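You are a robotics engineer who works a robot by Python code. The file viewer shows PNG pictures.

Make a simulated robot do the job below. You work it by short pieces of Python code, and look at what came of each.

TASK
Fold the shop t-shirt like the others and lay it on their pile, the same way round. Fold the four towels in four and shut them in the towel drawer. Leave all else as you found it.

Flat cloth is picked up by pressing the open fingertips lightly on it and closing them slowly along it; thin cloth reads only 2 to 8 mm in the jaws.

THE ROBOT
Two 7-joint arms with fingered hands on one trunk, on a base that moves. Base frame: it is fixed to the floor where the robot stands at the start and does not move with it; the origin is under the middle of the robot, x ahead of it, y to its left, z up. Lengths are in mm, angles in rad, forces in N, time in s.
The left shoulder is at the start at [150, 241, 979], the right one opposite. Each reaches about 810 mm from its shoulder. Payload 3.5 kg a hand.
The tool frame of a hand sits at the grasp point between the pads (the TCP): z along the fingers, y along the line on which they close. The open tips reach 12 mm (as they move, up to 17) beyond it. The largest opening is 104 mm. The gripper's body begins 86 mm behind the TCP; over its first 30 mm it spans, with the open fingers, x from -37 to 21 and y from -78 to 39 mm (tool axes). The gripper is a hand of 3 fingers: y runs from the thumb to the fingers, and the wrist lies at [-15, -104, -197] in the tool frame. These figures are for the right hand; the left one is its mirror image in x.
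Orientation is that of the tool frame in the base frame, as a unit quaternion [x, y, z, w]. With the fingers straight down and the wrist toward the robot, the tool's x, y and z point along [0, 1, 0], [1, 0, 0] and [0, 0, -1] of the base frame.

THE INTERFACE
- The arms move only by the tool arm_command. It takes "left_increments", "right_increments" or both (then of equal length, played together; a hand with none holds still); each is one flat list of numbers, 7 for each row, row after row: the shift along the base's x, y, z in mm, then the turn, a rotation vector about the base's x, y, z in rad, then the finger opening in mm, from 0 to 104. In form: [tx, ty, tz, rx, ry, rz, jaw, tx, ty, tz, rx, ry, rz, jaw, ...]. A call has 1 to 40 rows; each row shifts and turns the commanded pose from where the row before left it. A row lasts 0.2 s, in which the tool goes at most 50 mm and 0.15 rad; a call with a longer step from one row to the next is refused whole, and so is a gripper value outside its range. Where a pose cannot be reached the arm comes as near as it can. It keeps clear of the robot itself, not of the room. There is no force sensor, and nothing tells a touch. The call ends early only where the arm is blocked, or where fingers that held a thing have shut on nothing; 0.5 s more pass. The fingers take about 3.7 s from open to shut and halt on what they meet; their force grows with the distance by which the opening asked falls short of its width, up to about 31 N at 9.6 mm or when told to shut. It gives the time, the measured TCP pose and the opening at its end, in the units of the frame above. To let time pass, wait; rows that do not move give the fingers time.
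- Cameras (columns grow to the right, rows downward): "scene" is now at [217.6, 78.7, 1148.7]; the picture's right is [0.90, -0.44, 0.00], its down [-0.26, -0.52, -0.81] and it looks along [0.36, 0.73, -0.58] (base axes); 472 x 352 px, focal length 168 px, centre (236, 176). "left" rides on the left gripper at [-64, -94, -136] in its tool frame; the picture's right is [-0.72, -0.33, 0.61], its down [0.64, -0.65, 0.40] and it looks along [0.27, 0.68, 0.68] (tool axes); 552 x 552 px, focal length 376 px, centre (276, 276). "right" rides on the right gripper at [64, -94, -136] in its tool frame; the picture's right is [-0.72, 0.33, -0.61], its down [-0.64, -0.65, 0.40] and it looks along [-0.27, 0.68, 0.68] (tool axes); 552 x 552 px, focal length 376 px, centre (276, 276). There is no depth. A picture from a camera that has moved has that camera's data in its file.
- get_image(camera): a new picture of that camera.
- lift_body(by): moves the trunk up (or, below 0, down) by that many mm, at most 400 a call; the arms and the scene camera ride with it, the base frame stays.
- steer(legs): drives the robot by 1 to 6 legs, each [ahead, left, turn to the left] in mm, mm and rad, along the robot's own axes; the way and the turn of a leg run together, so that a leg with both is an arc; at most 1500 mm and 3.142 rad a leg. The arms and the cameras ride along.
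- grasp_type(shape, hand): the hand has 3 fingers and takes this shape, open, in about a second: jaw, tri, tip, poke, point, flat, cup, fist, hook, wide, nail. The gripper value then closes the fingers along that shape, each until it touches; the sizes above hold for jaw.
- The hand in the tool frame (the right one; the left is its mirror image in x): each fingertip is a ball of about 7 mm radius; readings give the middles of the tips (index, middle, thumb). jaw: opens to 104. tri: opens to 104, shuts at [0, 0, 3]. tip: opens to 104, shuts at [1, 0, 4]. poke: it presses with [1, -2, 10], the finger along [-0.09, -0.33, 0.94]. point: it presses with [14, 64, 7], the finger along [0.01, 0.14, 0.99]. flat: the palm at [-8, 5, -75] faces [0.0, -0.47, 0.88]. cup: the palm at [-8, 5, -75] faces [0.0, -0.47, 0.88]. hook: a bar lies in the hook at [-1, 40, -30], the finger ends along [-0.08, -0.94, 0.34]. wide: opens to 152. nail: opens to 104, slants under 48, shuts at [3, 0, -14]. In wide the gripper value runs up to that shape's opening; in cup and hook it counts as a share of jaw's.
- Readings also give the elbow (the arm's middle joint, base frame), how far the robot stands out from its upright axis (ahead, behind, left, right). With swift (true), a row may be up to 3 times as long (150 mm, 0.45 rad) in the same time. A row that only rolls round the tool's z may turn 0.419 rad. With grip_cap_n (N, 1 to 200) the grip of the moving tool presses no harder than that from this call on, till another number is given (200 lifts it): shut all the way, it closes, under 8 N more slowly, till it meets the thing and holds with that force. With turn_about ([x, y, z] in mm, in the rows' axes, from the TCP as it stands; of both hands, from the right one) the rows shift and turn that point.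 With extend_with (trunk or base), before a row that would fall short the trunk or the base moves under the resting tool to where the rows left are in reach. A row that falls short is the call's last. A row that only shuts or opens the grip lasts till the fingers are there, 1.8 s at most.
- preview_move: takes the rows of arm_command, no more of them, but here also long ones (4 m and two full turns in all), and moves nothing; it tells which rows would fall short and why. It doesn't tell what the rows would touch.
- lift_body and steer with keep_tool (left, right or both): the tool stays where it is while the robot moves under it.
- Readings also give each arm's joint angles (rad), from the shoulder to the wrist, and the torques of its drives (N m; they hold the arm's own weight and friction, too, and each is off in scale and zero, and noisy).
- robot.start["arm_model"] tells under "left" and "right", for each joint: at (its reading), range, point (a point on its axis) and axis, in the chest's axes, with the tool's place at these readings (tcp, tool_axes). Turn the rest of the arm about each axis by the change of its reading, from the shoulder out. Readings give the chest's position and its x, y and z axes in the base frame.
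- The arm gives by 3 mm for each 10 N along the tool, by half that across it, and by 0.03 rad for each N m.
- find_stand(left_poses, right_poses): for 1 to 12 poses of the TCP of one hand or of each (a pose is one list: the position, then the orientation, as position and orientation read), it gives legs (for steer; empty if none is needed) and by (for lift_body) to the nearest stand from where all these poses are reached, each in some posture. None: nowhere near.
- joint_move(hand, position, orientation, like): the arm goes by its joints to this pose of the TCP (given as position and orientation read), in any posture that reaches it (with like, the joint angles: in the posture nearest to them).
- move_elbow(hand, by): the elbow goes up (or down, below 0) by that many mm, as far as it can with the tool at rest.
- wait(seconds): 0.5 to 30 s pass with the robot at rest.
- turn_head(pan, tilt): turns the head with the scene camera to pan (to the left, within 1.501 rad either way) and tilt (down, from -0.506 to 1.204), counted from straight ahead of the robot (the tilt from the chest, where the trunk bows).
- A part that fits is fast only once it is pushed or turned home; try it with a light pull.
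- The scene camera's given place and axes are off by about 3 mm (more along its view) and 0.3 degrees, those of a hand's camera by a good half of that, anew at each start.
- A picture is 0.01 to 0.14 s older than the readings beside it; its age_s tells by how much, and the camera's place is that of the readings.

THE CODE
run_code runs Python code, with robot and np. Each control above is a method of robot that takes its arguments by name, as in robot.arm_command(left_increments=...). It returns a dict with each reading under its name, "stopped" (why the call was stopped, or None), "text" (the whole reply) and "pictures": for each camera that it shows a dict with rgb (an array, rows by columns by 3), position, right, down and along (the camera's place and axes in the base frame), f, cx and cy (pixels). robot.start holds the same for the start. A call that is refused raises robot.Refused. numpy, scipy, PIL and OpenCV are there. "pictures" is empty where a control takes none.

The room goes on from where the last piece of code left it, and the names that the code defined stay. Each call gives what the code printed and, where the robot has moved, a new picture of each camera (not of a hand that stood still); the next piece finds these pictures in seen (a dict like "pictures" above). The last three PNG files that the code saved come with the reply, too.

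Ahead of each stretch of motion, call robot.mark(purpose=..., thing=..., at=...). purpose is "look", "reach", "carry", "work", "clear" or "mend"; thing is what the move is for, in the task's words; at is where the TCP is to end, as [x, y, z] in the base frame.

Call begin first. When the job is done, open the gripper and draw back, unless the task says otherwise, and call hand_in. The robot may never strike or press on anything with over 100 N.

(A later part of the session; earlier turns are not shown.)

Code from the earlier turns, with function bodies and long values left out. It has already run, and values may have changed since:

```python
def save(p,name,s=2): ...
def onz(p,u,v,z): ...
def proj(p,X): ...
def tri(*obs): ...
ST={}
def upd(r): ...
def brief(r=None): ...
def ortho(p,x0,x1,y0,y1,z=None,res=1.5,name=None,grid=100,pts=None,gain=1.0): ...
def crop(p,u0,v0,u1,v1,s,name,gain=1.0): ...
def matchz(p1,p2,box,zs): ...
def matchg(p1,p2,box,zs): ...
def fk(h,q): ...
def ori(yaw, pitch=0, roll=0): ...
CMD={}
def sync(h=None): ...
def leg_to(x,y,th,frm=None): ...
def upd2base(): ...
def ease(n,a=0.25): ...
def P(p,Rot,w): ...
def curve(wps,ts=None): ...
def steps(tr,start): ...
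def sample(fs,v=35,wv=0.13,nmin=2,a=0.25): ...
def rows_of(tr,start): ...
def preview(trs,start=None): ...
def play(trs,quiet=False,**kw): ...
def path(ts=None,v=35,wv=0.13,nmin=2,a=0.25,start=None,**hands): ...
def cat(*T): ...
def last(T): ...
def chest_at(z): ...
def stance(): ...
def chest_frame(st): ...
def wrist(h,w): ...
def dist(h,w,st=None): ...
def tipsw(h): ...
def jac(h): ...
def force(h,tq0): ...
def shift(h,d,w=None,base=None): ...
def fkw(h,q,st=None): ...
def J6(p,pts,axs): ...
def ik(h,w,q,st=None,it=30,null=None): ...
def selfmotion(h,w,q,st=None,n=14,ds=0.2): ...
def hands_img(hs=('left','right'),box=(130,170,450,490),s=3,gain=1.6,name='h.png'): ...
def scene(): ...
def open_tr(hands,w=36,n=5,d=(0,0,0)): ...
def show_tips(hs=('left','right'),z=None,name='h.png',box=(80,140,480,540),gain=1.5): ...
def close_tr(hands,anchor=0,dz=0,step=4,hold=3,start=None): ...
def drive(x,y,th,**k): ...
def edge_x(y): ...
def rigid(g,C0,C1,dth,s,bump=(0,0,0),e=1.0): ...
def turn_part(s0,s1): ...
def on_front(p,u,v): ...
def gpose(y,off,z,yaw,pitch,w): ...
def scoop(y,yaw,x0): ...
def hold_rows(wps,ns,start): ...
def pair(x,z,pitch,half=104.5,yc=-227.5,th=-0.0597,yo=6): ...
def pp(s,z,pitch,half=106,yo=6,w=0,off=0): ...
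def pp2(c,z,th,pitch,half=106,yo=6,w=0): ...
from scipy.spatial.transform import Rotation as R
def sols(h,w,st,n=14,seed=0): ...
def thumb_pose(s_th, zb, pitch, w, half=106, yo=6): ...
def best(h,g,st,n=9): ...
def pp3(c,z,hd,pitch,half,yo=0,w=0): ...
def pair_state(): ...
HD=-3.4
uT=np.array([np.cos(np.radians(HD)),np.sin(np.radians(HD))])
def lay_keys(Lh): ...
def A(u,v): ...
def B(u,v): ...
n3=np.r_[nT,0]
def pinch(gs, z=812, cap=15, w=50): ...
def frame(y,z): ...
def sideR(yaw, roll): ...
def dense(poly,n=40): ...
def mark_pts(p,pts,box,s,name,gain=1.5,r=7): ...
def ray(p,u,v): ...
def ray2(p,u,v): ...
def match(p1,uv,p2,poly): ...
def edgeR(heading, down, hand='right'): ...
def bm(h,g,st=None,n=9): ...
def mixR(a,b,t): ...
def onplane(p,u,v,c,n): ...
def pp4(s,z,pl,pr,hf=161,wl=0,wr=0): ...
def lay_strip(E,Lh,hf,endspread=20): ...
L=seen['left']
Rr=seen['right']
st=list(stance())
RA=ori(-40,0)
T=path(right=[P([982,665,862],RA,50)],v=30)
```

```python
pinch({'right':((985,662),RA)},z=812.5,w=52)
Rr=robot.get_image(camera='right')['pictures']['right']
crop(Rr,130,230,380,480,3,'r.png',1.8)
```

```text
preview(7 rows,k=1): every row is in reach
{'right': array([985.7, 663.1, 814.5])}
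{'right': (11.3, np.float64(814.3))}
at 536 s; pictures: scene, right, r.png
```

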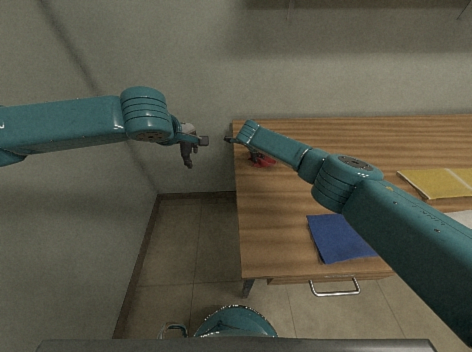

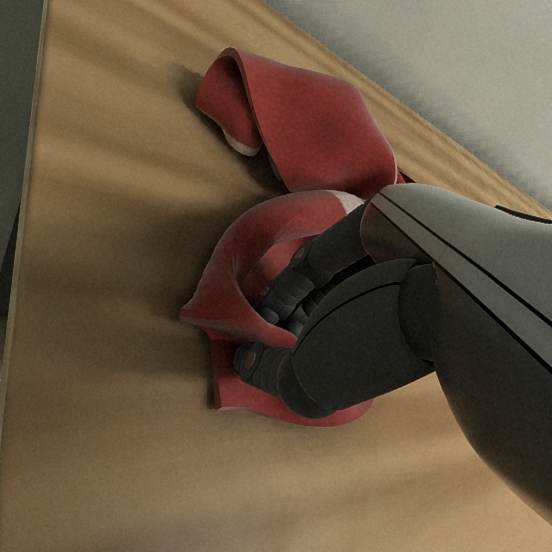

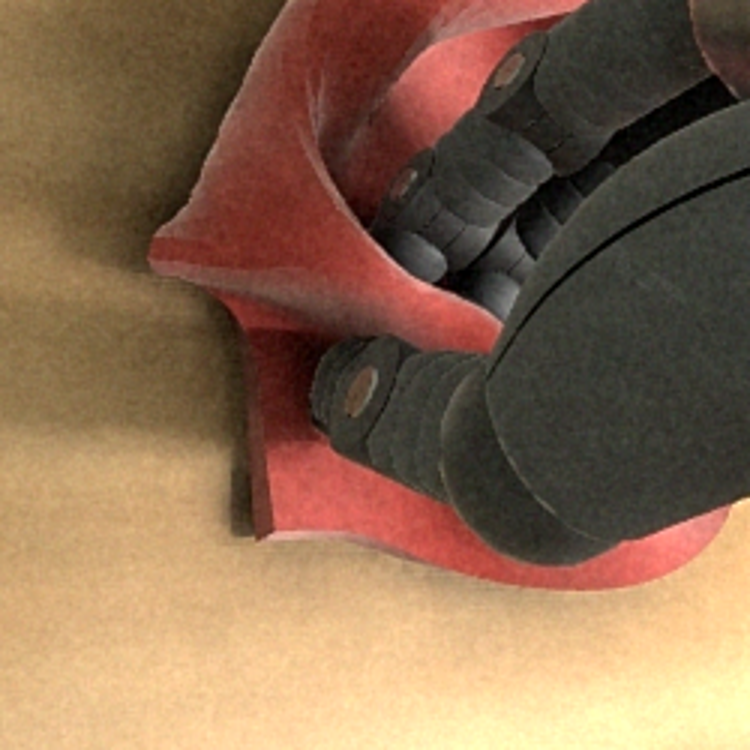

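```python
robot.mark(purpose="work", thing="shake out the red towel by a corner", at=[880,330,1232])
Wr=[P([985,660,860],RA,0),P([975,640,1030],ori(-30,14),0),P([925,600,1232],ori(-14,36),0)]
T=path(right=Wr,v=30,wv=0.1)
assert preview(T)
play(T)
drive(262,520,-0.06)
robot.wait(seconds=0.8)
p=scene(); pb=p
crop(p,200,20,400,220,4,'s0.png',1.5)
```

```text
preview(27 rows,k=1): every row is in reach
right p [ 924.7  599.5 1232.3] err [-0.3 -0.5  0.3] rot 0.007 w 11.2 tips [[6.8, 11.3, 3.2], [-10.1, 12.5, 3.3], [2.2, -5.8, 0.9]] 
   q [1.962, 0.585, -1.255, 1.817, 0.621, -1.583, 1.19] tq [11.15, 0.37, 5.33, -0.36, -0.92, 0.32, 0.05] el [612.0, 403.0, 1222.0]
left [799.5 613.1 974.5] [0.728 0.686 0.014 0.015] w 45.6 q [1.758, 0.686, -1.548, 2.042, 0.925, -1.456, 1.391] el [618.0, 906.0, 1160.0]
right [ 879.5  322.6 1232.2] [0.739 0.599 0.195 0.237] w 11.2 q [1.962, 0.583, -1.255, 1.815, 0.621, -1.583, 1.19] el [575.0, 114.0, 1222.0]
base [260.5, 513.0, -0.062] chest [ 321.6  513.7 1158.4] t 545.3
stance [ 261.08   517.435   -0.062 1158.4  ]
at 546 s; pictures: scene, right, left, s0.png
```

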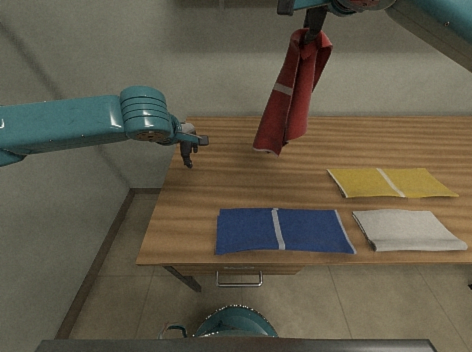

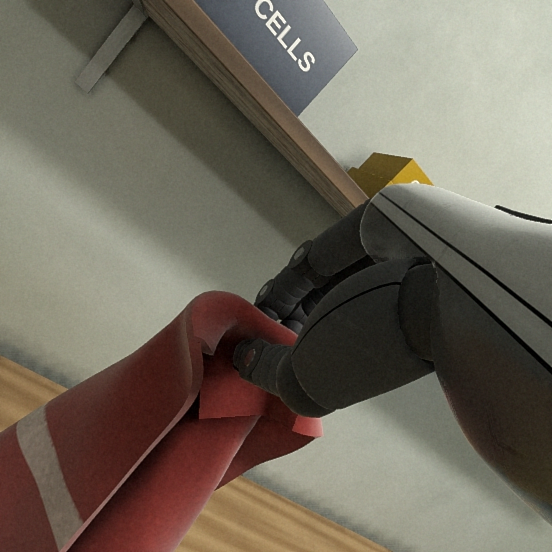

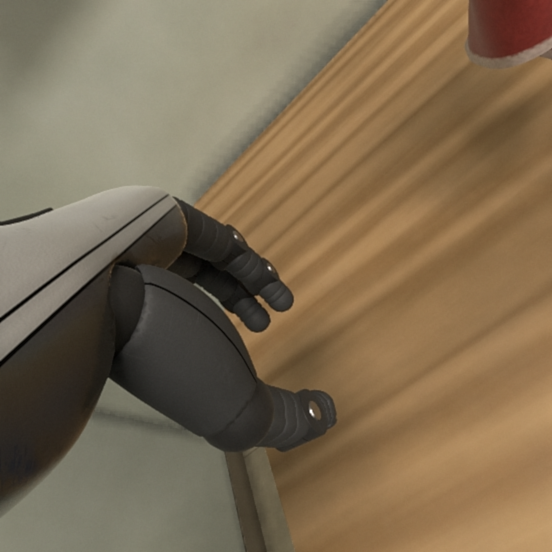

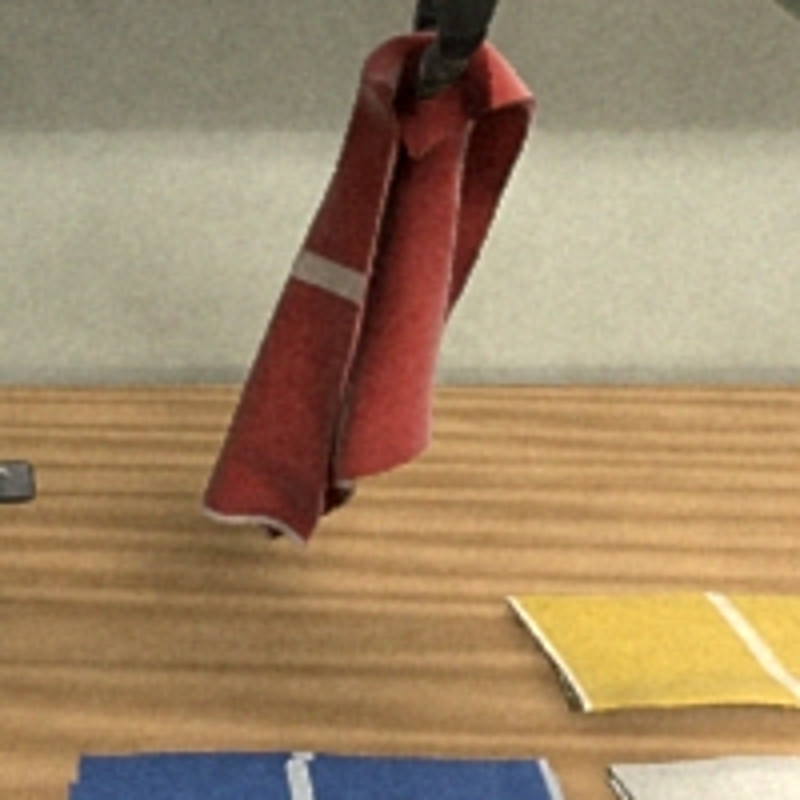

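```python
pb=scene(); L=robot.get_image(camera='left')['pictures']['left']; Rr=robot.get_image(camera='right')['pictures']['right']
crop(pb,240,110,320,170,12,'s0.png',1.8)
crop(L,452,0,552,90,8,'l.png',1.6)
polyL=[(467,40),(470,55),(482,64),(500,67),(520,62),(535,55),(552,45)]
for uv in [(251.5,148.5),(256,150),(262,150.5),(268,151)]:
    print(uv,match(pb,uv,L,polyL))
for z in (860,880,900,920): print(onz(pb,275.8,156.3,z))
```

```text
(251.5, 148.5) [array([880., 425., 932.])]
(256, 150) [array([885., 408., 921.])]
(262, 150.5) [array([949., 369., 862.])]
(268, 151) [array([1025.,  320.,  793.])]
[913.368 319.352 860.   ]
[891.708 327.715 880.   ]
[870.048 336.078 900.   ]
[848.388 344.441 920.   ]
at 551 s; pictures: s0.png, l.png
```

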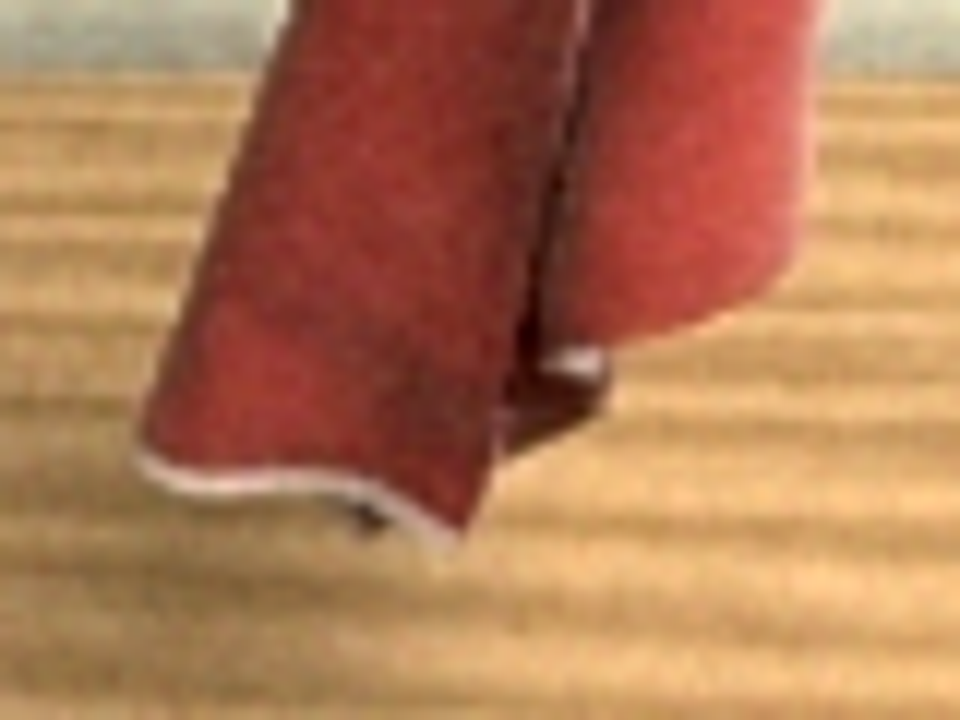

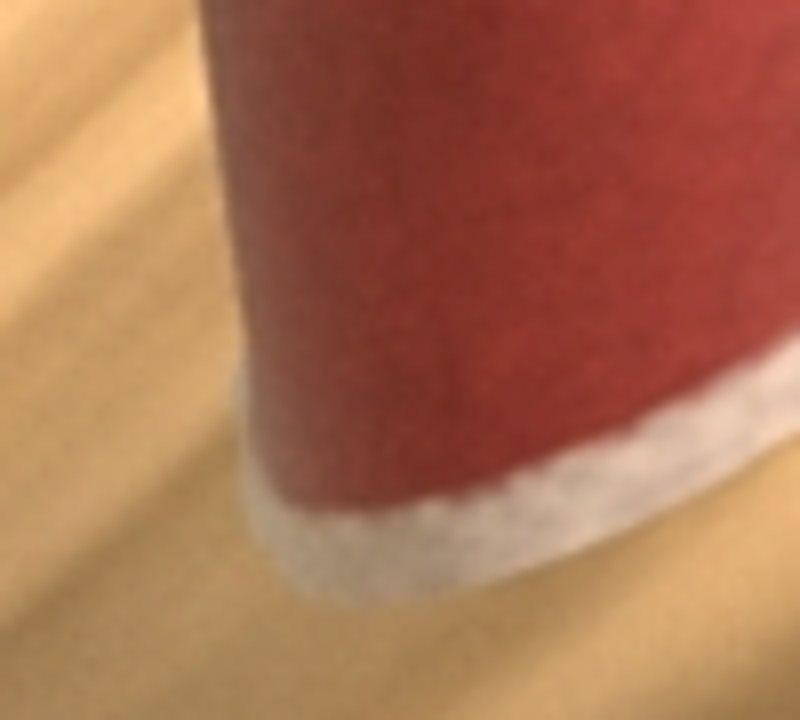

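```python
st=list(stance()); pr0=ST['right']['p'].copy(); yaw0=-11.7
print(np.degrees(np.arctan2(*ST['right']['R'].apply([0,1,0])[[1,0]])))
Crel=np.array([850,344,920.])-pr0
for (px,py) in [(860,420),(840,470),(820,420)]:
  for rot,pi in [(-25,30),(-40,25)]:
    gr=P([px,py,1232],ori(yaw0+rot,pi),0)
    Cc=np.array([px,py,1232])+R.from_euler('z',rot,degrees=True).apply(Crel)
    out=[]
    for dh in (-15,-30):
        hd_=45+rot+dh
        Rg=edgeR(hd_,33,'left'); zt=Rg.apply([0,0,1]); Cg=Cc+[20,3,28]
        out.append((hd_,[(round(dist('left',P(Cg-zt*o,Rg,64))),bm('left',P(Cg-zt*o,Rg,64),st)) for o in (0,75)]))
    print((px,py,rot,pi),round(dist('right',gr)),bm('right',gr,st),out)
```

```text
-12.044351878617913
(860, 420, -25, 30) 489 0.29 [(5, [(551, np.float64(-0.05)), (511, np.float64(-0.1))]), (-10, [(500, np.float64(0.09)), (446, np.float64(-0.13))])]
(860, 420, -40, 25) 540 0.17 [(-10, [(503, np.float64(0.1)), (449, np.float64(-0.12))]), (-25, [(459, np.float64(0.26)), (393, np.float64(0.03))])]
(840, 470, -25, 30) 502 0.21 [(5, [(501, np.float64(0.09)), (459, np.float64(0.03))]), (-10, [(451, np.float64(-0.0)), (395, np.float64(-0.11))])]
(840, 470, -40, 25) 553 0.06 [(-10, [(455, np.float64(0.01)), (398, np.float64(-0.07))]), (-25, [(412, np.float64(0.21)), (344, np.float64(0.16))])]
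(820, 420, -25, 30) 459 0.19 [(5, [(527, np.float64(-0.08)), (491, np.float64(-0.14))]), (-10, [(476, np.float64(0.0)), (425, np.float64(-0.16))])]
(820, 420, -40, 25) 510 0.22 [(-10, [(478, np.float64(0.01)), (426, np.float64(-0.17))]), (-25, [(432, np.float64(0.17)), (368, np.float64(-0.04))])]
at 551 s; pictures: none, as the robot has not moved
```

```python
def bme(h,g,st,n=9,zmin=900):
    S=[x for x in sols(h,g,st,n=n) if x[0][2]>zmin]
    if not S: return (-9,0)
    b=max(S,key=lambda x:x[1]); return (float(round(b[1],2)),int(b[0][2]))
import itertools
rot=-42
print('right')
for (px,py),pi in itertools.product([(890,440),(880,480),(920,440)],(25,40,55)):
    gr=P([px,py,1240],ori(yaw0+rot,pi),0); print((px,py,pi),round(dist('right',gr)),bme('right',gr,st))
print('left')
for (px,py),dn,hd_ in itertools.product([(890,440),(880,480),(920,440)],(20,35),(-22,-32)):
    Cc=np.array([px,py,1240])+R.from_euler('z',rot,degrees=True).apply(Crel)
    Rg=edgeR(hd_,dn,'left'); zt=Rg.apply([0,0,1]); Cg=Cc+[20,3,28]
    print((px,py,dn,hd_),[(round(dist('left',P(Cg-zt*o,Rg,64))),bme('left',P(Cg-zt*o,Rg,64),st)) for o in (0,70)])
```

```text
right
(890, 440, 25) 582 (-0.05, 1271)
(890, 440, 40) 564 (0.05, 1279)
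(890, 440, 55) 551 (0.01, 1173)
(880, 480, 25) 596 (-9, 0)
(880, 480, 40) 581 (-0.17, 1245)
(880, 480, 55) 569 (-0.08, 1216)
(920, 440, 25) 605 (-9, 0)
(920, 440, 40) 587 (-9, 0)
(920, 440, 55) 574 (-0.02, 1214)
left
(890, 440, 20, -22) [(469, (0.37, 951)), (404, (0.24, 928))]
(890, 440, 20, -32) [(445, (0.43, 946)), (376, (0.38, 933))]
(890, 440, 35, -22) [(475, (0.26, 985)), (416, (0.13, 924))]
(890, 440, 35, -32) [(452, (0.38, 979)), (388, (0.28, 916))]
(880, 480, 20, -22) [(438, (0.38, 942)), (371, (0.21, 925))]
(880, 480, 20, -32) [(415, (0.43, 943)), (345, (0.37, 937))]
(880, 480, 35, -22) [(443, (0.24, 925)), (382, (0.23, 911))]
(880, 480, 35, -32) [(421, (0.36, 917)), (357, (0.28, 910))]
(920, 440, 20, -22) [(491, (0.33, 967)), (424, (0.29, 943))]
(920, 440, 20, -32) [(468, (0.4, 961)), (398, (0.45, 947))]
(920, 440, 35, -22) [(498, (0.33, 1001)), (437, (0.17, 939))]
(920, 440, 35, -32) [(475, (0.44, 993)), (412, (0.31, 932))]
at 551 s; pictures: none, as the robot has not moved
```

```python
rot=-38; px,py=872,400
gr=P([px,py,1240],ori(yaw0+rot,36),0); print(round(dist('right',gr)),bme('right',gr,st))
Cc=np.array([px,py,1240])+R.from_euler('z',rot,degrees=True).apply(Crel); print(Cc)
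Rg=edgeR(-24,20,'left'); zt=Rg.apply([0,0,1]); Cg=Cc+[20,3,28]
print([(round(dist('left',P(Cg-zt*o,Rg,64))),bme('left',P(Cg-zt*o,Rg,64),st)) for o in (0,50,95)])
pre=P(Cg-zt*100,Rg,68)
vl=P([800,545,985],mixR(CMD['left']['R'],Rg,0.5),58)
vr=P((CMD['right']['p']+gr['p'])/2,mixR(CMD['right']['R'],gr['R'],0.5),0)
T=path(left=[vl,pre],right=[vr,gr],v=20,wv=0.12)
print(len(T['left']),preview(T),pre['p'])
```

```text
520 (0.22, 1357)
[861.929 435.025 927.8  ]
[(477, (0.26, 947)), (431, (0.3, 927)), (390, (0.21, 911))]
preview(18 rows,k=1): every row is in reach
18 True [796.084 476.246 990.002]
at 552 s; pictures: scene
```

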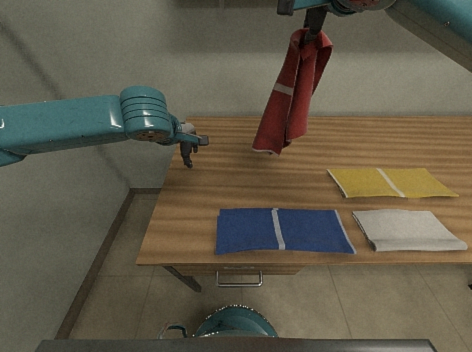

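```python
robot.mark(purpose="reach", thing="red towel's hanging corner", at=[882,438,956])
play(T)
robot.wait(seconds=1.0)
pc=scene()
L=robot.get_image(camera='left')['pictures']['left']
crop(pc,200,20,400,220,4,'s0.png',1.5)
```

```text
left p [796.4 476.5 990.1] err [0.3 0.3 0.1] rot 0.006 w 65.7 tips [[-6.2, 41.3, 3.5], [9.9, 40.3, 3.9], [-0.6, -41.4, 3.1]] 
   q [1.012, 0.051, -1.311, 1.895, -0.527, -1.998, 2.63] tq [10.48, -3.02, 3.61, 2.81, -0.71, 0.13, 0.09] el [586.0, 726.0, 958.9]
right p [ 872.5  401.9 1240. ] err [0.5 1.9 0. ] rot 0.003 w 11.0 tips [[6.8, 11.3, 3.2], [-10.1, 12.5, 3.3], [0.4, -6.4, 0.8]] 
   q [2.253, -0.07, -1.681, 1.127, 0.808, -2.005, 1.606] tq [12.44, 2.64, 3.05, -2.18, -1.01, 0.0, 0.12] el [591.0, 306.0, 1299.0]
at 558 s; pictures: scene, right, left, s0.png
```

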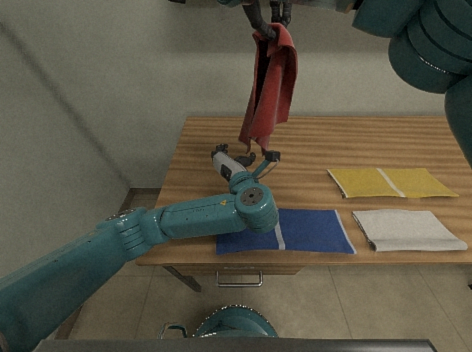

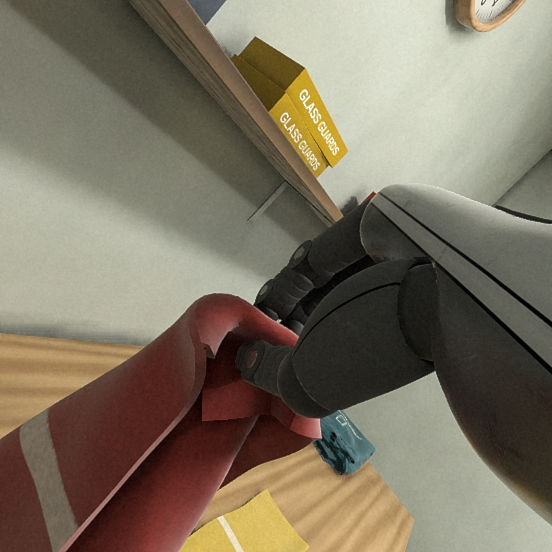

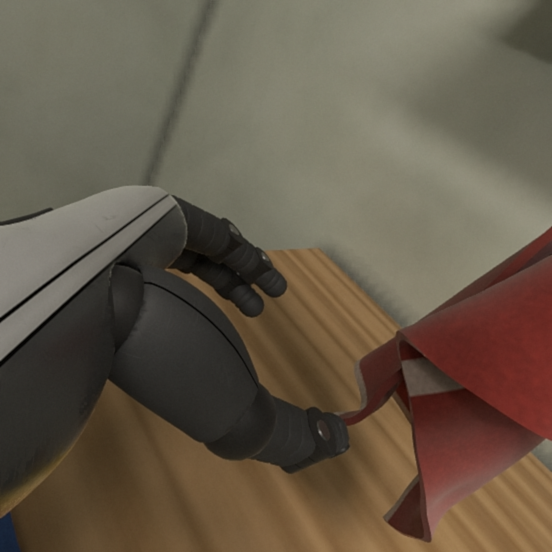

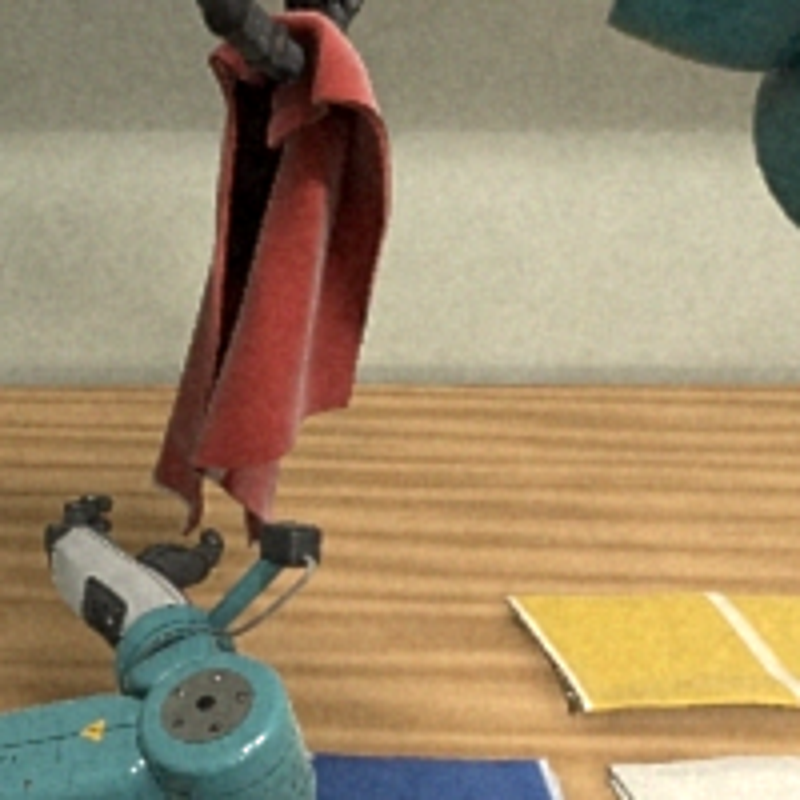

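```python
Lc=L
crop(L,310,300,470,552,4,'l.png',2.0)
crop(pc,230,115,280,165,18,'s0.png',1.8)
```

```text
at 558 s; pictures: l.png, s0.png
```

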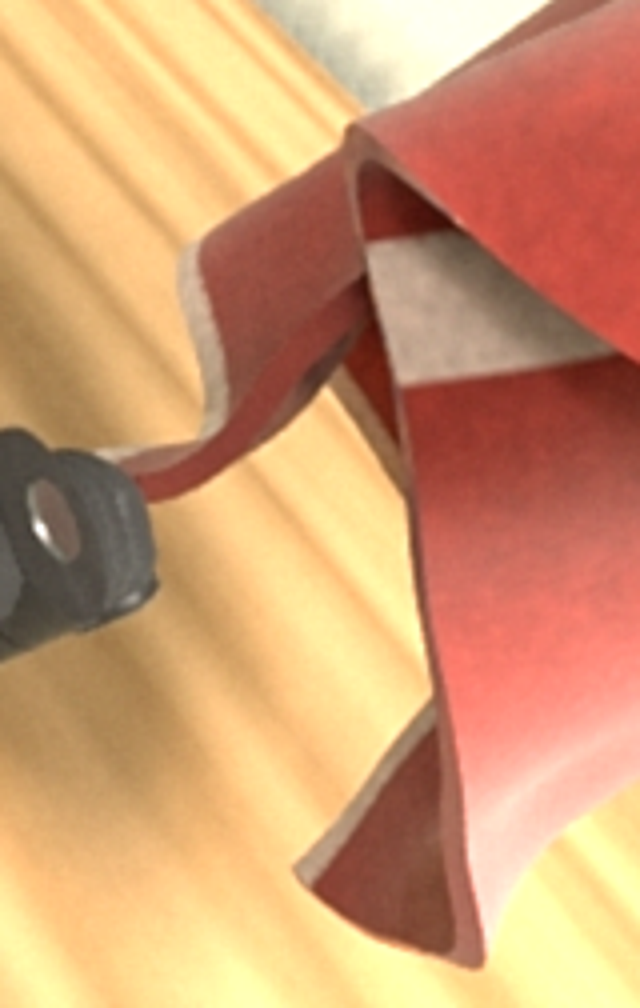

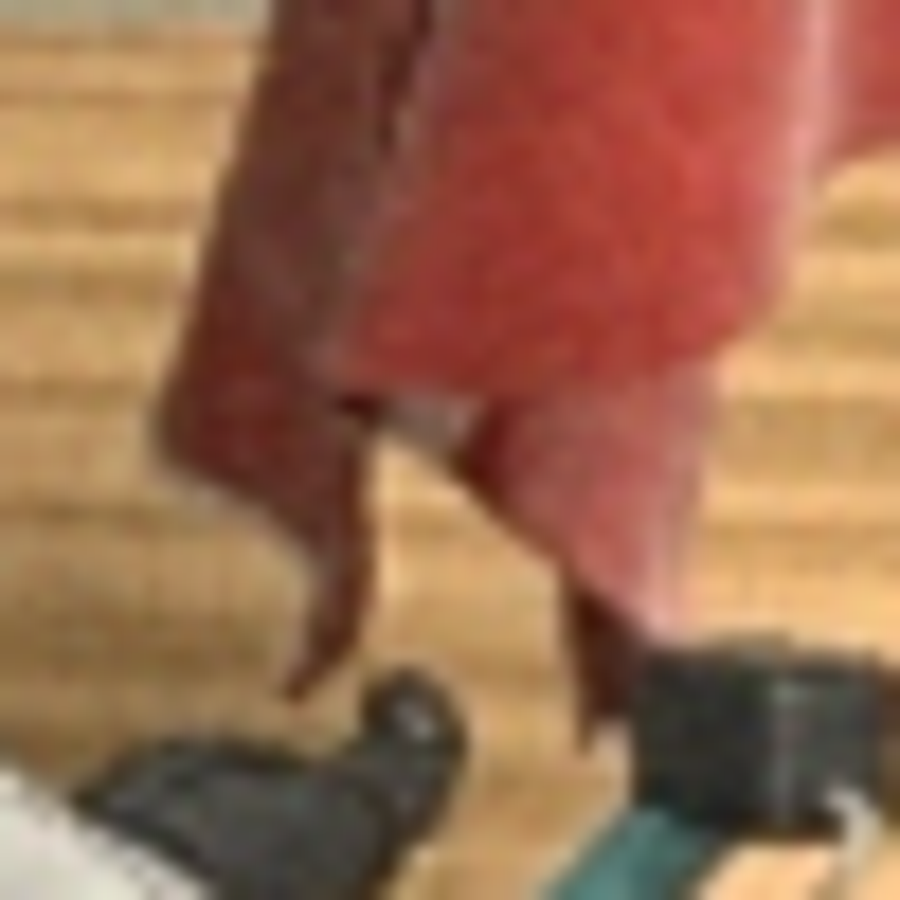

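```python
def S_(u,v): return (230+u/18,115+v/18)
def L_(u,v): return (310+u/4,300+v/4)
print('mid fold tip',tri((pc,*S_(335,385)),(Lc,*L_(352,130))))
print('D',tri((pc,*S_(590,755)),(Lc,*L_(297,872))))
print('left fold',tri((pc,*S_(160,450)),(Lc,*L_(185,250))))
polyE=[L_(*q) for q in [(365,285),(300,345),(250,410),(200,465),(145,490),(90,480),(40,470)]]
for uv in [(372,440),(375,520),(368,600),(345,660),(290,700)]:
    print(uv,match(pc,S_(*uv),Lc,polyE))
# corner from the two head views (towel moved rigidly between them)
Rz=R.from_euler('z',-38,degrees=True); p0=pr0; p1=ST['right']['p']
pbm=dict(pb); pbm['position']=Rz.apply(np.array(pb['position'])-p0)+p1
for k in ('right','down','along'): pbm[k]=Rz.apply(np.array(pb[k],float))
print('C',tri((pbm,240+455/12,110+550/12),(pc,*S_(290,700))))
polyS=[L_(*q) for q in [(185,250),(190,310),(215,380),(210,435),(150,450),(90,455)]]
for uv in [(250,510),(300,560),(310,620)]: print('stripe',match(pc,S_(*uv),Lc,polyS))
```

```text
mid fold tip (array([ 819.4,  448. , 1025.3]), [array([-0.3,  0.4]), array([ 3.4, -0.2])])
D (array([849.9, 389.2, 918.9]), [array([-0.1, -0.2]), array([-0.5,  1.1])])
left fold (array([925.4, 466.4, 933.8]), [array([-0.2,  0.5]), array([ 2.6, -0.9])])
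(372, 440) []
(375, 520) [array([829., 438., 993.])]
(368, 600) [array([836., 436., 970.])]
(345, 660) [array([840., 439., 953.])]
(290, 700) [array([843., 448., 941.])]
C (array([848.2, 446.4, 940. ]), [array([0.1, 0.8]), array([ 0.3, -0.8])])
stripe []
stripe [array([880., 442., 944.])]
stripe [array([864., 442., 942.])]
at 558 s; pictures: none, as the robot has not moved
```

```python
polyB=[L_(*q) for q in [(355,170),(365,250),(400,400),(412,500),(435,680),(462,850),(470,955)]]
for uv in [(380,425),(425,450),(470,485),(520,525),(560,560),(610,595),(650,620)]:
    print(uv,match(pc,S_(*uv),Lc,polyB))
Rg=edgeR(-20,18,'left'); zt=Rg.apply([0,0,1]); yt=Rg.apply([0,1,0])
wG=44; tcp=np.array([861,446,962.])
tips=[tcp+Rg.apply(t) for t in ([-6,wG/2+7,4],[11,wG/2+7,4],[0,-wG/2-8,3])]
print(np.round(tips))
mark_pts(Lc,tips+[tcp],(280,290,470,520),4,'l.png',gain=1.8); mark_pts(pc,tips+[tcp],(230,115,280,165),16,'s0.png',gain=1.8)
```

```text
(380, 425) [array([890., 427., 967.])]
(425, 450) [array([970., 403., 900.])]
(470, 485) [array([988., 389., 876.])]
(520, 525) [array([991., 375., 861.])]
(560, 560) [array([957., 373., 878.])]
(610, 595) [array([987., 352., 843.])]
(650, 620) [array([1055.,  321.,  777.])]
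[[876. 471. 966.]
 [871. 473. 950.]
 [853. 417. 961.]]
at 558 s; pictures: l.png, s0.png
```

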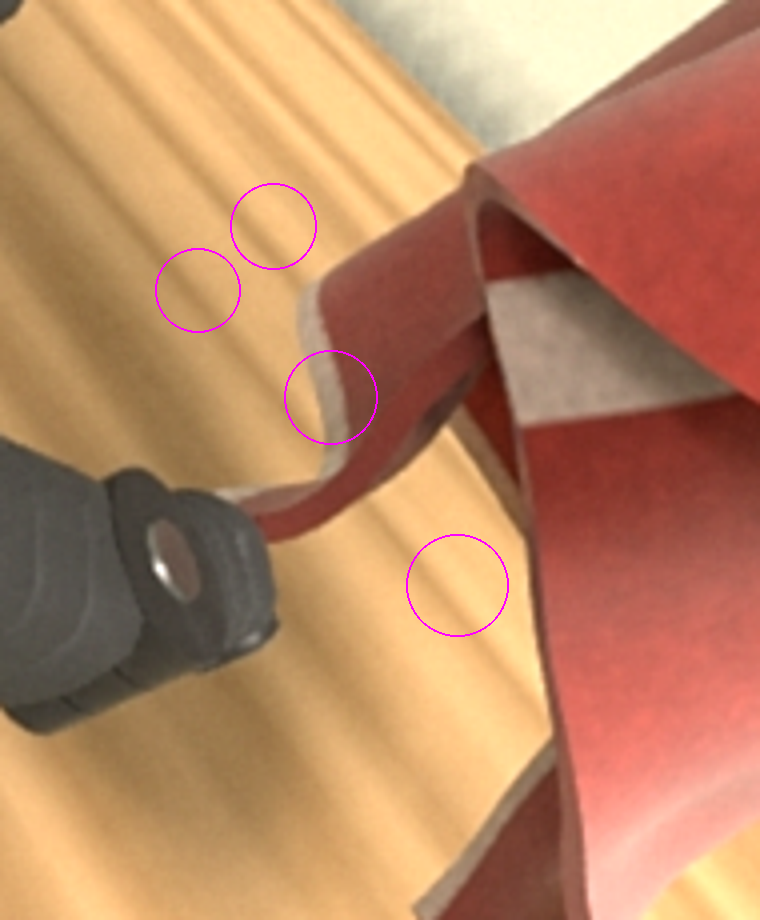

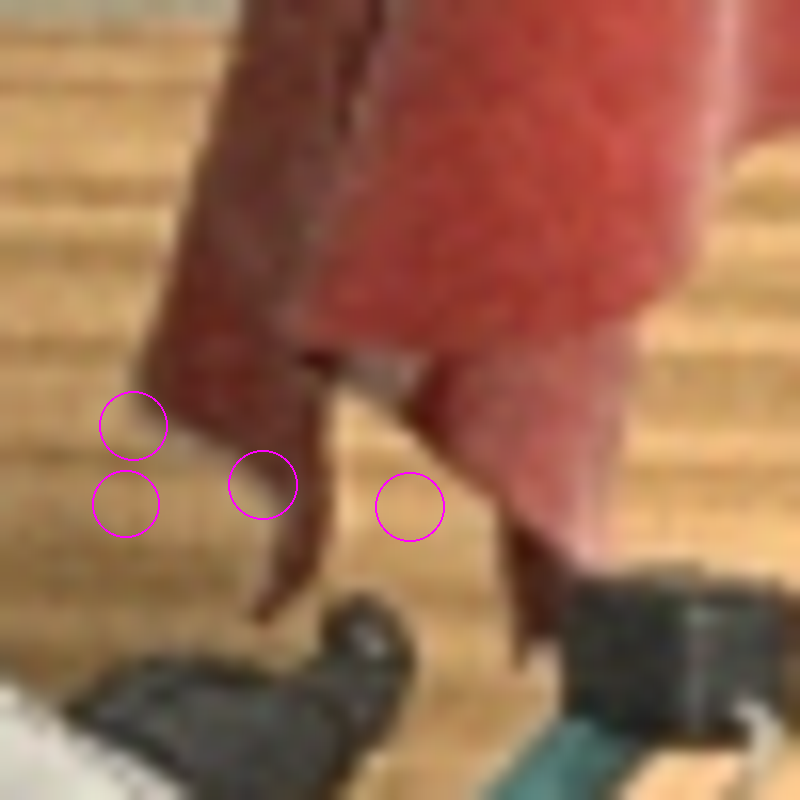

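```python
wG=50
T=path(left=[P([818,453,976],Rg,56),P([862,445,964],Rg,wG)],v=15)
assert preview(T)
play(T)
L=robot.get_image(camera='left')['pictures']['left']
mark_pts(L,[ST['left']['p']],(180,230,430,480),4,'l.png',gain=1.8,r=3)
```

```text
preview(8 rows,k=1): every row is in reach
left p [862.  444.5 964.4] err [ 0.  -0.5  0.4] rot 0.005 w 50.5 tips [[-6.0, 31.9, 3.8], [10.5, 31.7, 4.2], [0.4, -33.5, 3.0]] 
   q [1.127, -0.068, -1.374, 1.471, -0.419, -1.833, 2.866] tq [12.13, -3.12, 3.75, 2.43, -0.85, -0.02, 0.08] el [600.0, 689.0, 988.0]
at 560 s; pictures: scene, left, l.png
```

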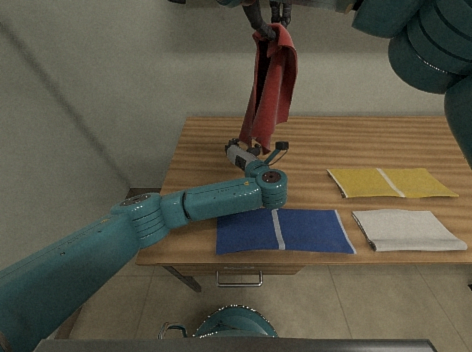

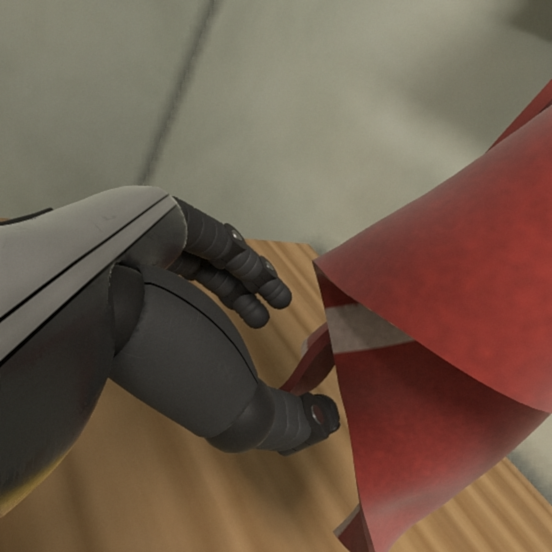

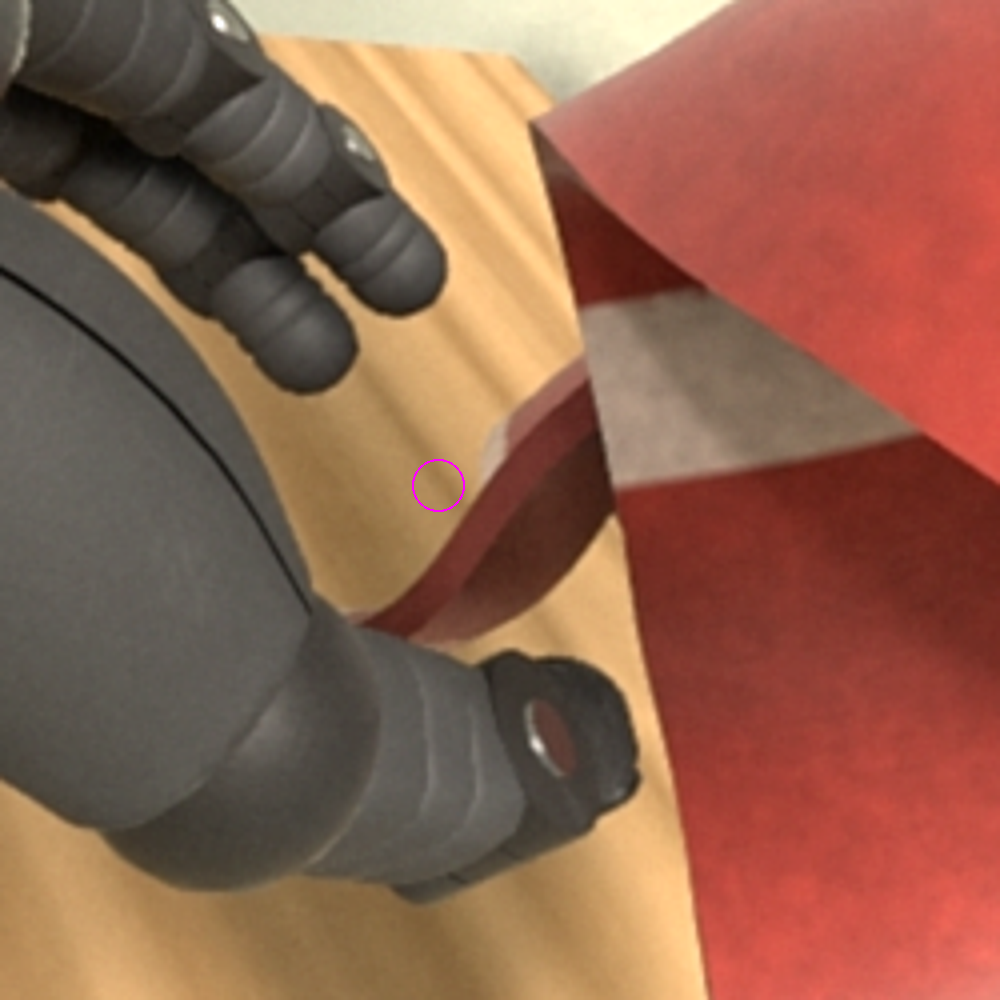

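```python
p_=CMD['left']['p'].copy()
TL=[P(p_-yt*7*min(1,(i+1)/5)+zt*2*min(1,(i+1)/5),Rg,w) for i,w in enumerate([42,35,28,22,17,12,6,0,0,0])]
play({'left':TL},grip_cap_n=20)
print(ST['right']['w'])
```

```text
left p [861.7 438.3 963.6] err [0.3 0.5 0.2] rot 0.006 w 4.3 tips [[-6.8, 7.3, 3.9], [9.9, 6.1, 1.5], [-1.2, -6.7, 2.1]] 
   q [1.127, -0.089, -1.374, 1.445, -0.422, -1.827, 2.868] tq [12.16, -3.68, 3.77, 2.55, -0.85, -0.01, 0.1] el [599.0, 682.0, 989.0]
11.0
at 564 s; pictures: scene, left
```

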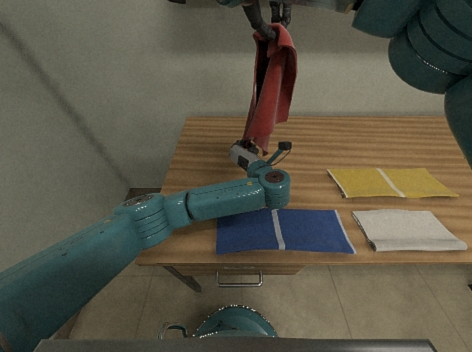

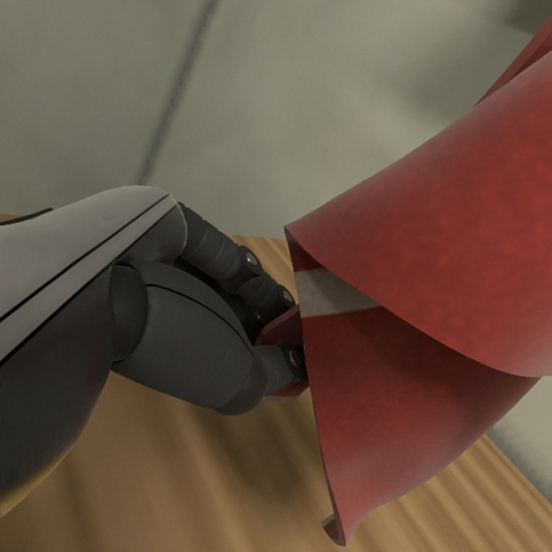

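```python
robot.mark(purpose="work", thing="spread the red towel between the hands", at=[928,560,1140])
Rfl=ori(HD,24); Rfr=ori(28,22)
Rl0=CMD['left']['R']; Rr0=CMD['right']['R']
Wl=[P([875,490,985],mixR(Rl0,Rfl,0.33),0),P([905,545,1050],mixR(Rl0,Rfl,0.7),0),P([928,560,1140],Rfl,0)]
Wr=[P([885,365,1225],mixR(Rr0,Rfr,0.33),0),P([900,315,1190],mixR(Rr0,Rfr,0.7),0),P([912,280,1140],Rfr,0)]
T=path(left=Wl,right=Wr,v=24,wv=0.11)
print(len(T['left']),[round(np.linalg.norm(a['p']-b['p'])) for a,b in zip(T['left'],T['right'])])
assert preview(T)
play(T)
robot.wait(seconds=0.6)
p=scene(); pd=p
crop(p,180,10,400,190,4,'s0.png',1.5)
```

```text
21 [280, 280, 279, 278, 276, 274, 272, 271, 269, 269, 268, 269, 269, 269, 269, 271, 273, 276, 278, 280, 280]
preview(21 rows,k=1): every row is in reach
left p [ 927.9  560.3 1140. ] err [-0.1  0.3  0. ] rot 0.004 w 1.1 tips [[-8.1, 8.3, 4.2], [11.4, 4.0, 2.1], [-1.9, -6.1, 1.9]] 
   q [1.792, 0.398, -1.239, 1.59, 0.656, -1.447, 1.087] tq [14.9, -0.55, 5.88, 0.36, -0.7, 0.26, 0.22] el [649.0, 827.0, 1180.0]
right p [ 912.1  281.8 1140.1] err [0.1 1.8 0.1] rot 0.007 w 9.3 tips [[6.5, 10.7, 4.2], [-10.8, 9.7, 2.9], [3.7, -5.3, 1.3]] 
   q [1.955, 0.827, -1.475, 1.484, 1.538, -0.81, 0.178] tq [12.0, -0.8, 5.9, -0.32, 0.0, 0.68, 0.02] el [533.0, 57.0, 1206.0]
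at 570 s; pictures: scene, right, left, s0.png
```

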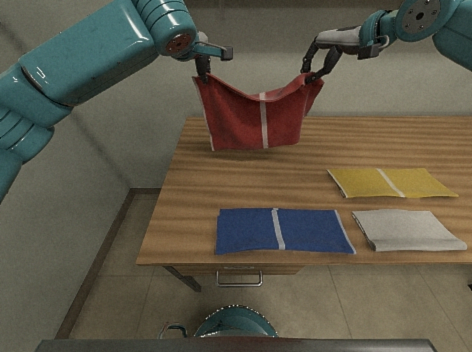

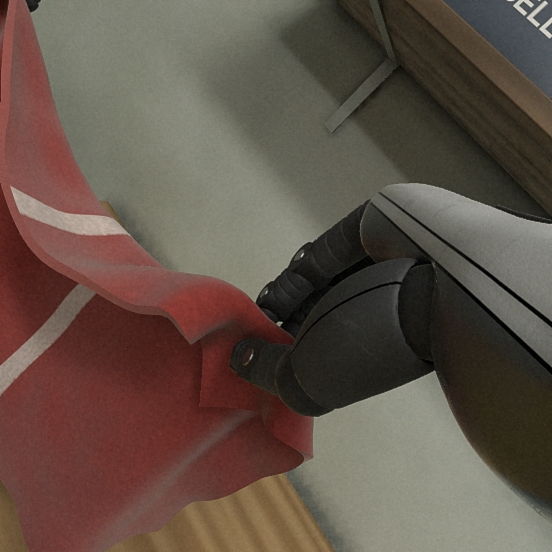

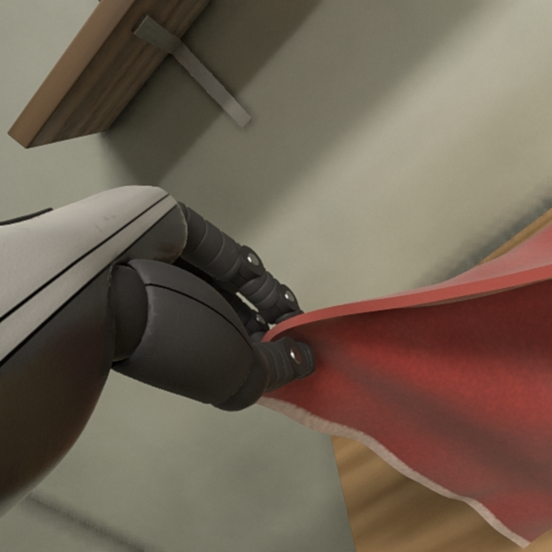

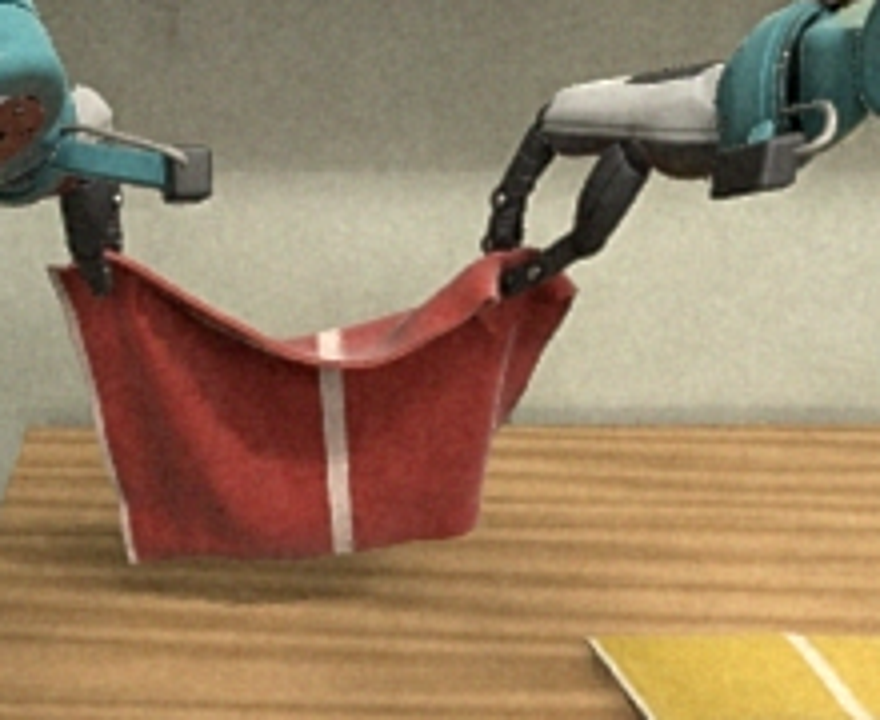

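```python
robot.mark(purpose="carry", thing="spread the red towel flat on the table", at=[790,400,860])
E=np.array([1005,385.])
def pp5(s,z,pl,pr,hf,yr=0,wl=0,wr=0):
    a=pp3(E+uT*s,z,HD,pl,hf,w=wl); b=pp3(E+uT*s,z,HD,pr,hf,w=wr); b['right']['R']=ori(HD+yr,pr); return {'left':a['left'],'right':b['right']}
g=pp5(10,1085,22,20,147,yr=-6)
T=path(left=[g['left']],right=[g['right']],v=18,wv=0.1)
assert preview(T)
play(T)
robot.wait(seconds=0.6)
p=scene(); pe=p
crop(p,200,40,360,170,6,'s0.png',1.5)
```

```text
preview(9 rows,k=1): every row is in reach
left p [1024.   531.5 1084.8] err [ 0.3  0.4 -0.2] rot 0.002 w 1.1 tips [[-8.1, 8.3, 4.2], [11.4, 4.0, 2.1], [-1.9, -6.1, 1.9]] 
   q [1.752, 0.134, -1.286, 0.969, 0.639, -1.108, 0.915] tq [16.4, 0.63, 4.28, 1.12, -0.62, 0.37, 0.18] el [659.0, 747.0, 1166.0]
right p [1006.8  238.5 1085.2] err [0.5 0.8 0.2] rot 0.003 w 8.5 tips [[5.1, 10.6, 3.4], [-10.9, 11.1, 2.9], [0.8, -5.2, 0.9]] 
   q [1.936, 0.52, -1.649, 1.131, 0.97, -0.949, 0.932] tq [14.79, -0.42, 5.14, -0.43, -0.46, 0.4, 0.08] el [589.9, 131.0, 1206.0]
at 574 s; pictures: scene, right, left, s0.png
```

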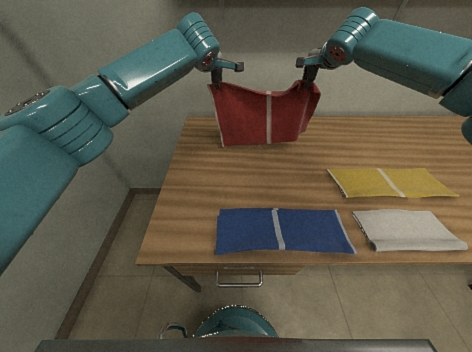

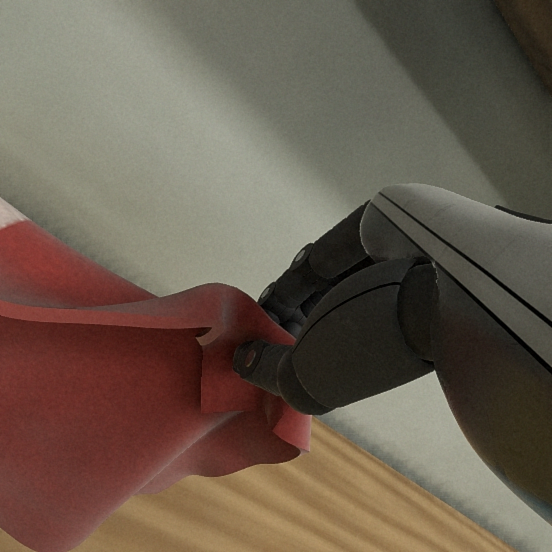

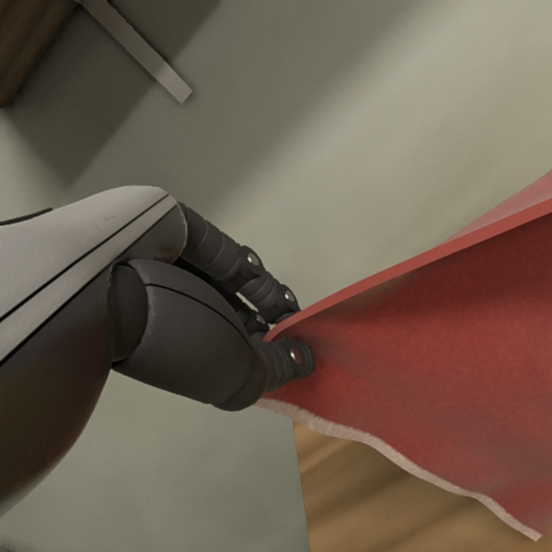

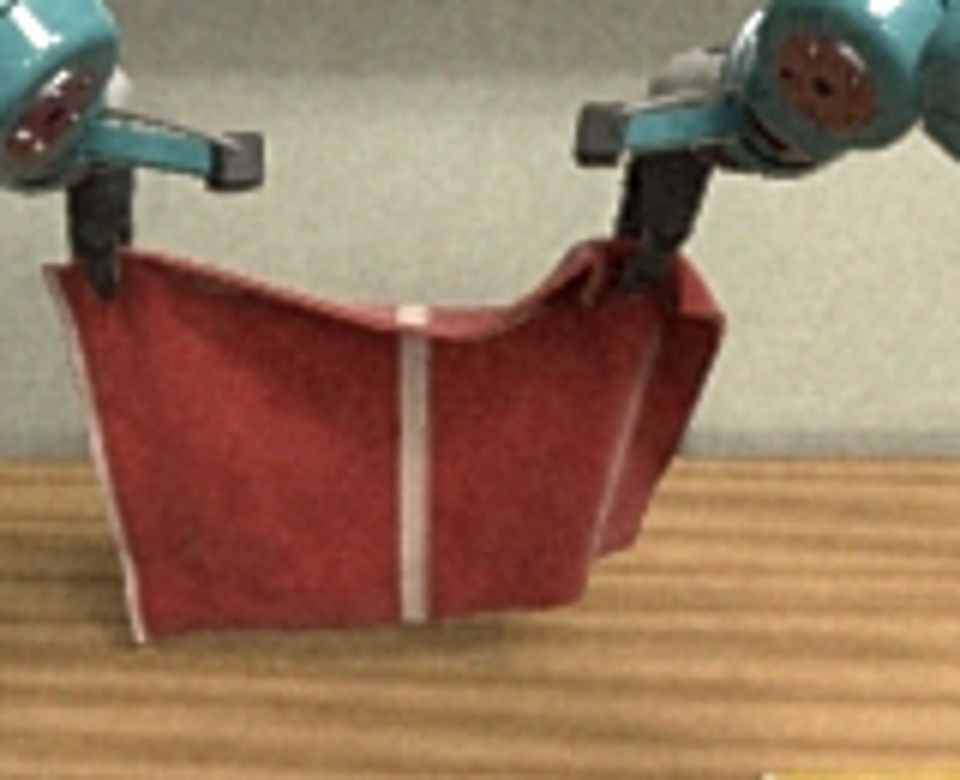

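```python
Rroll=R.from_rotvec(-n3*np.radians(14))*sideR(HD,42)
print(Rroll.apply([0,0,1]))
gr=P(CMD['right']['p']-n3*4,Rroll,0)
T=path(right=[gr],v=18,wv=0.11)
assert preview(T)
play(T)
robot.wait(seconds=0.6)
p=scene(); pf=p
crop(p,200,40,360,170,6,'s0.png',1.5)
```

```text
[ 0.219  0.657 -0.721]
preview(9 rows,k=1): every row is in reach
right p [1006.5  234.6 1084.8] err [ 0.5  0.9 -0.2] rot 0.002 w 8.4 tips [[5.1, 10.4, 3.4], [-10.6, 10.3, 3.2], [1.6, -7.3, 2.4]] 
   q [1.667, 0.553, -1.14, 0.686, 1.911, -0.833, 0.04] tq [14.79, 0.26, 3.8, 2.32, 0.65, 0.63, 0.02] el [588.0, 120.0, 1147.0]
at 579 s; pictures: scene, right, s0.png
```

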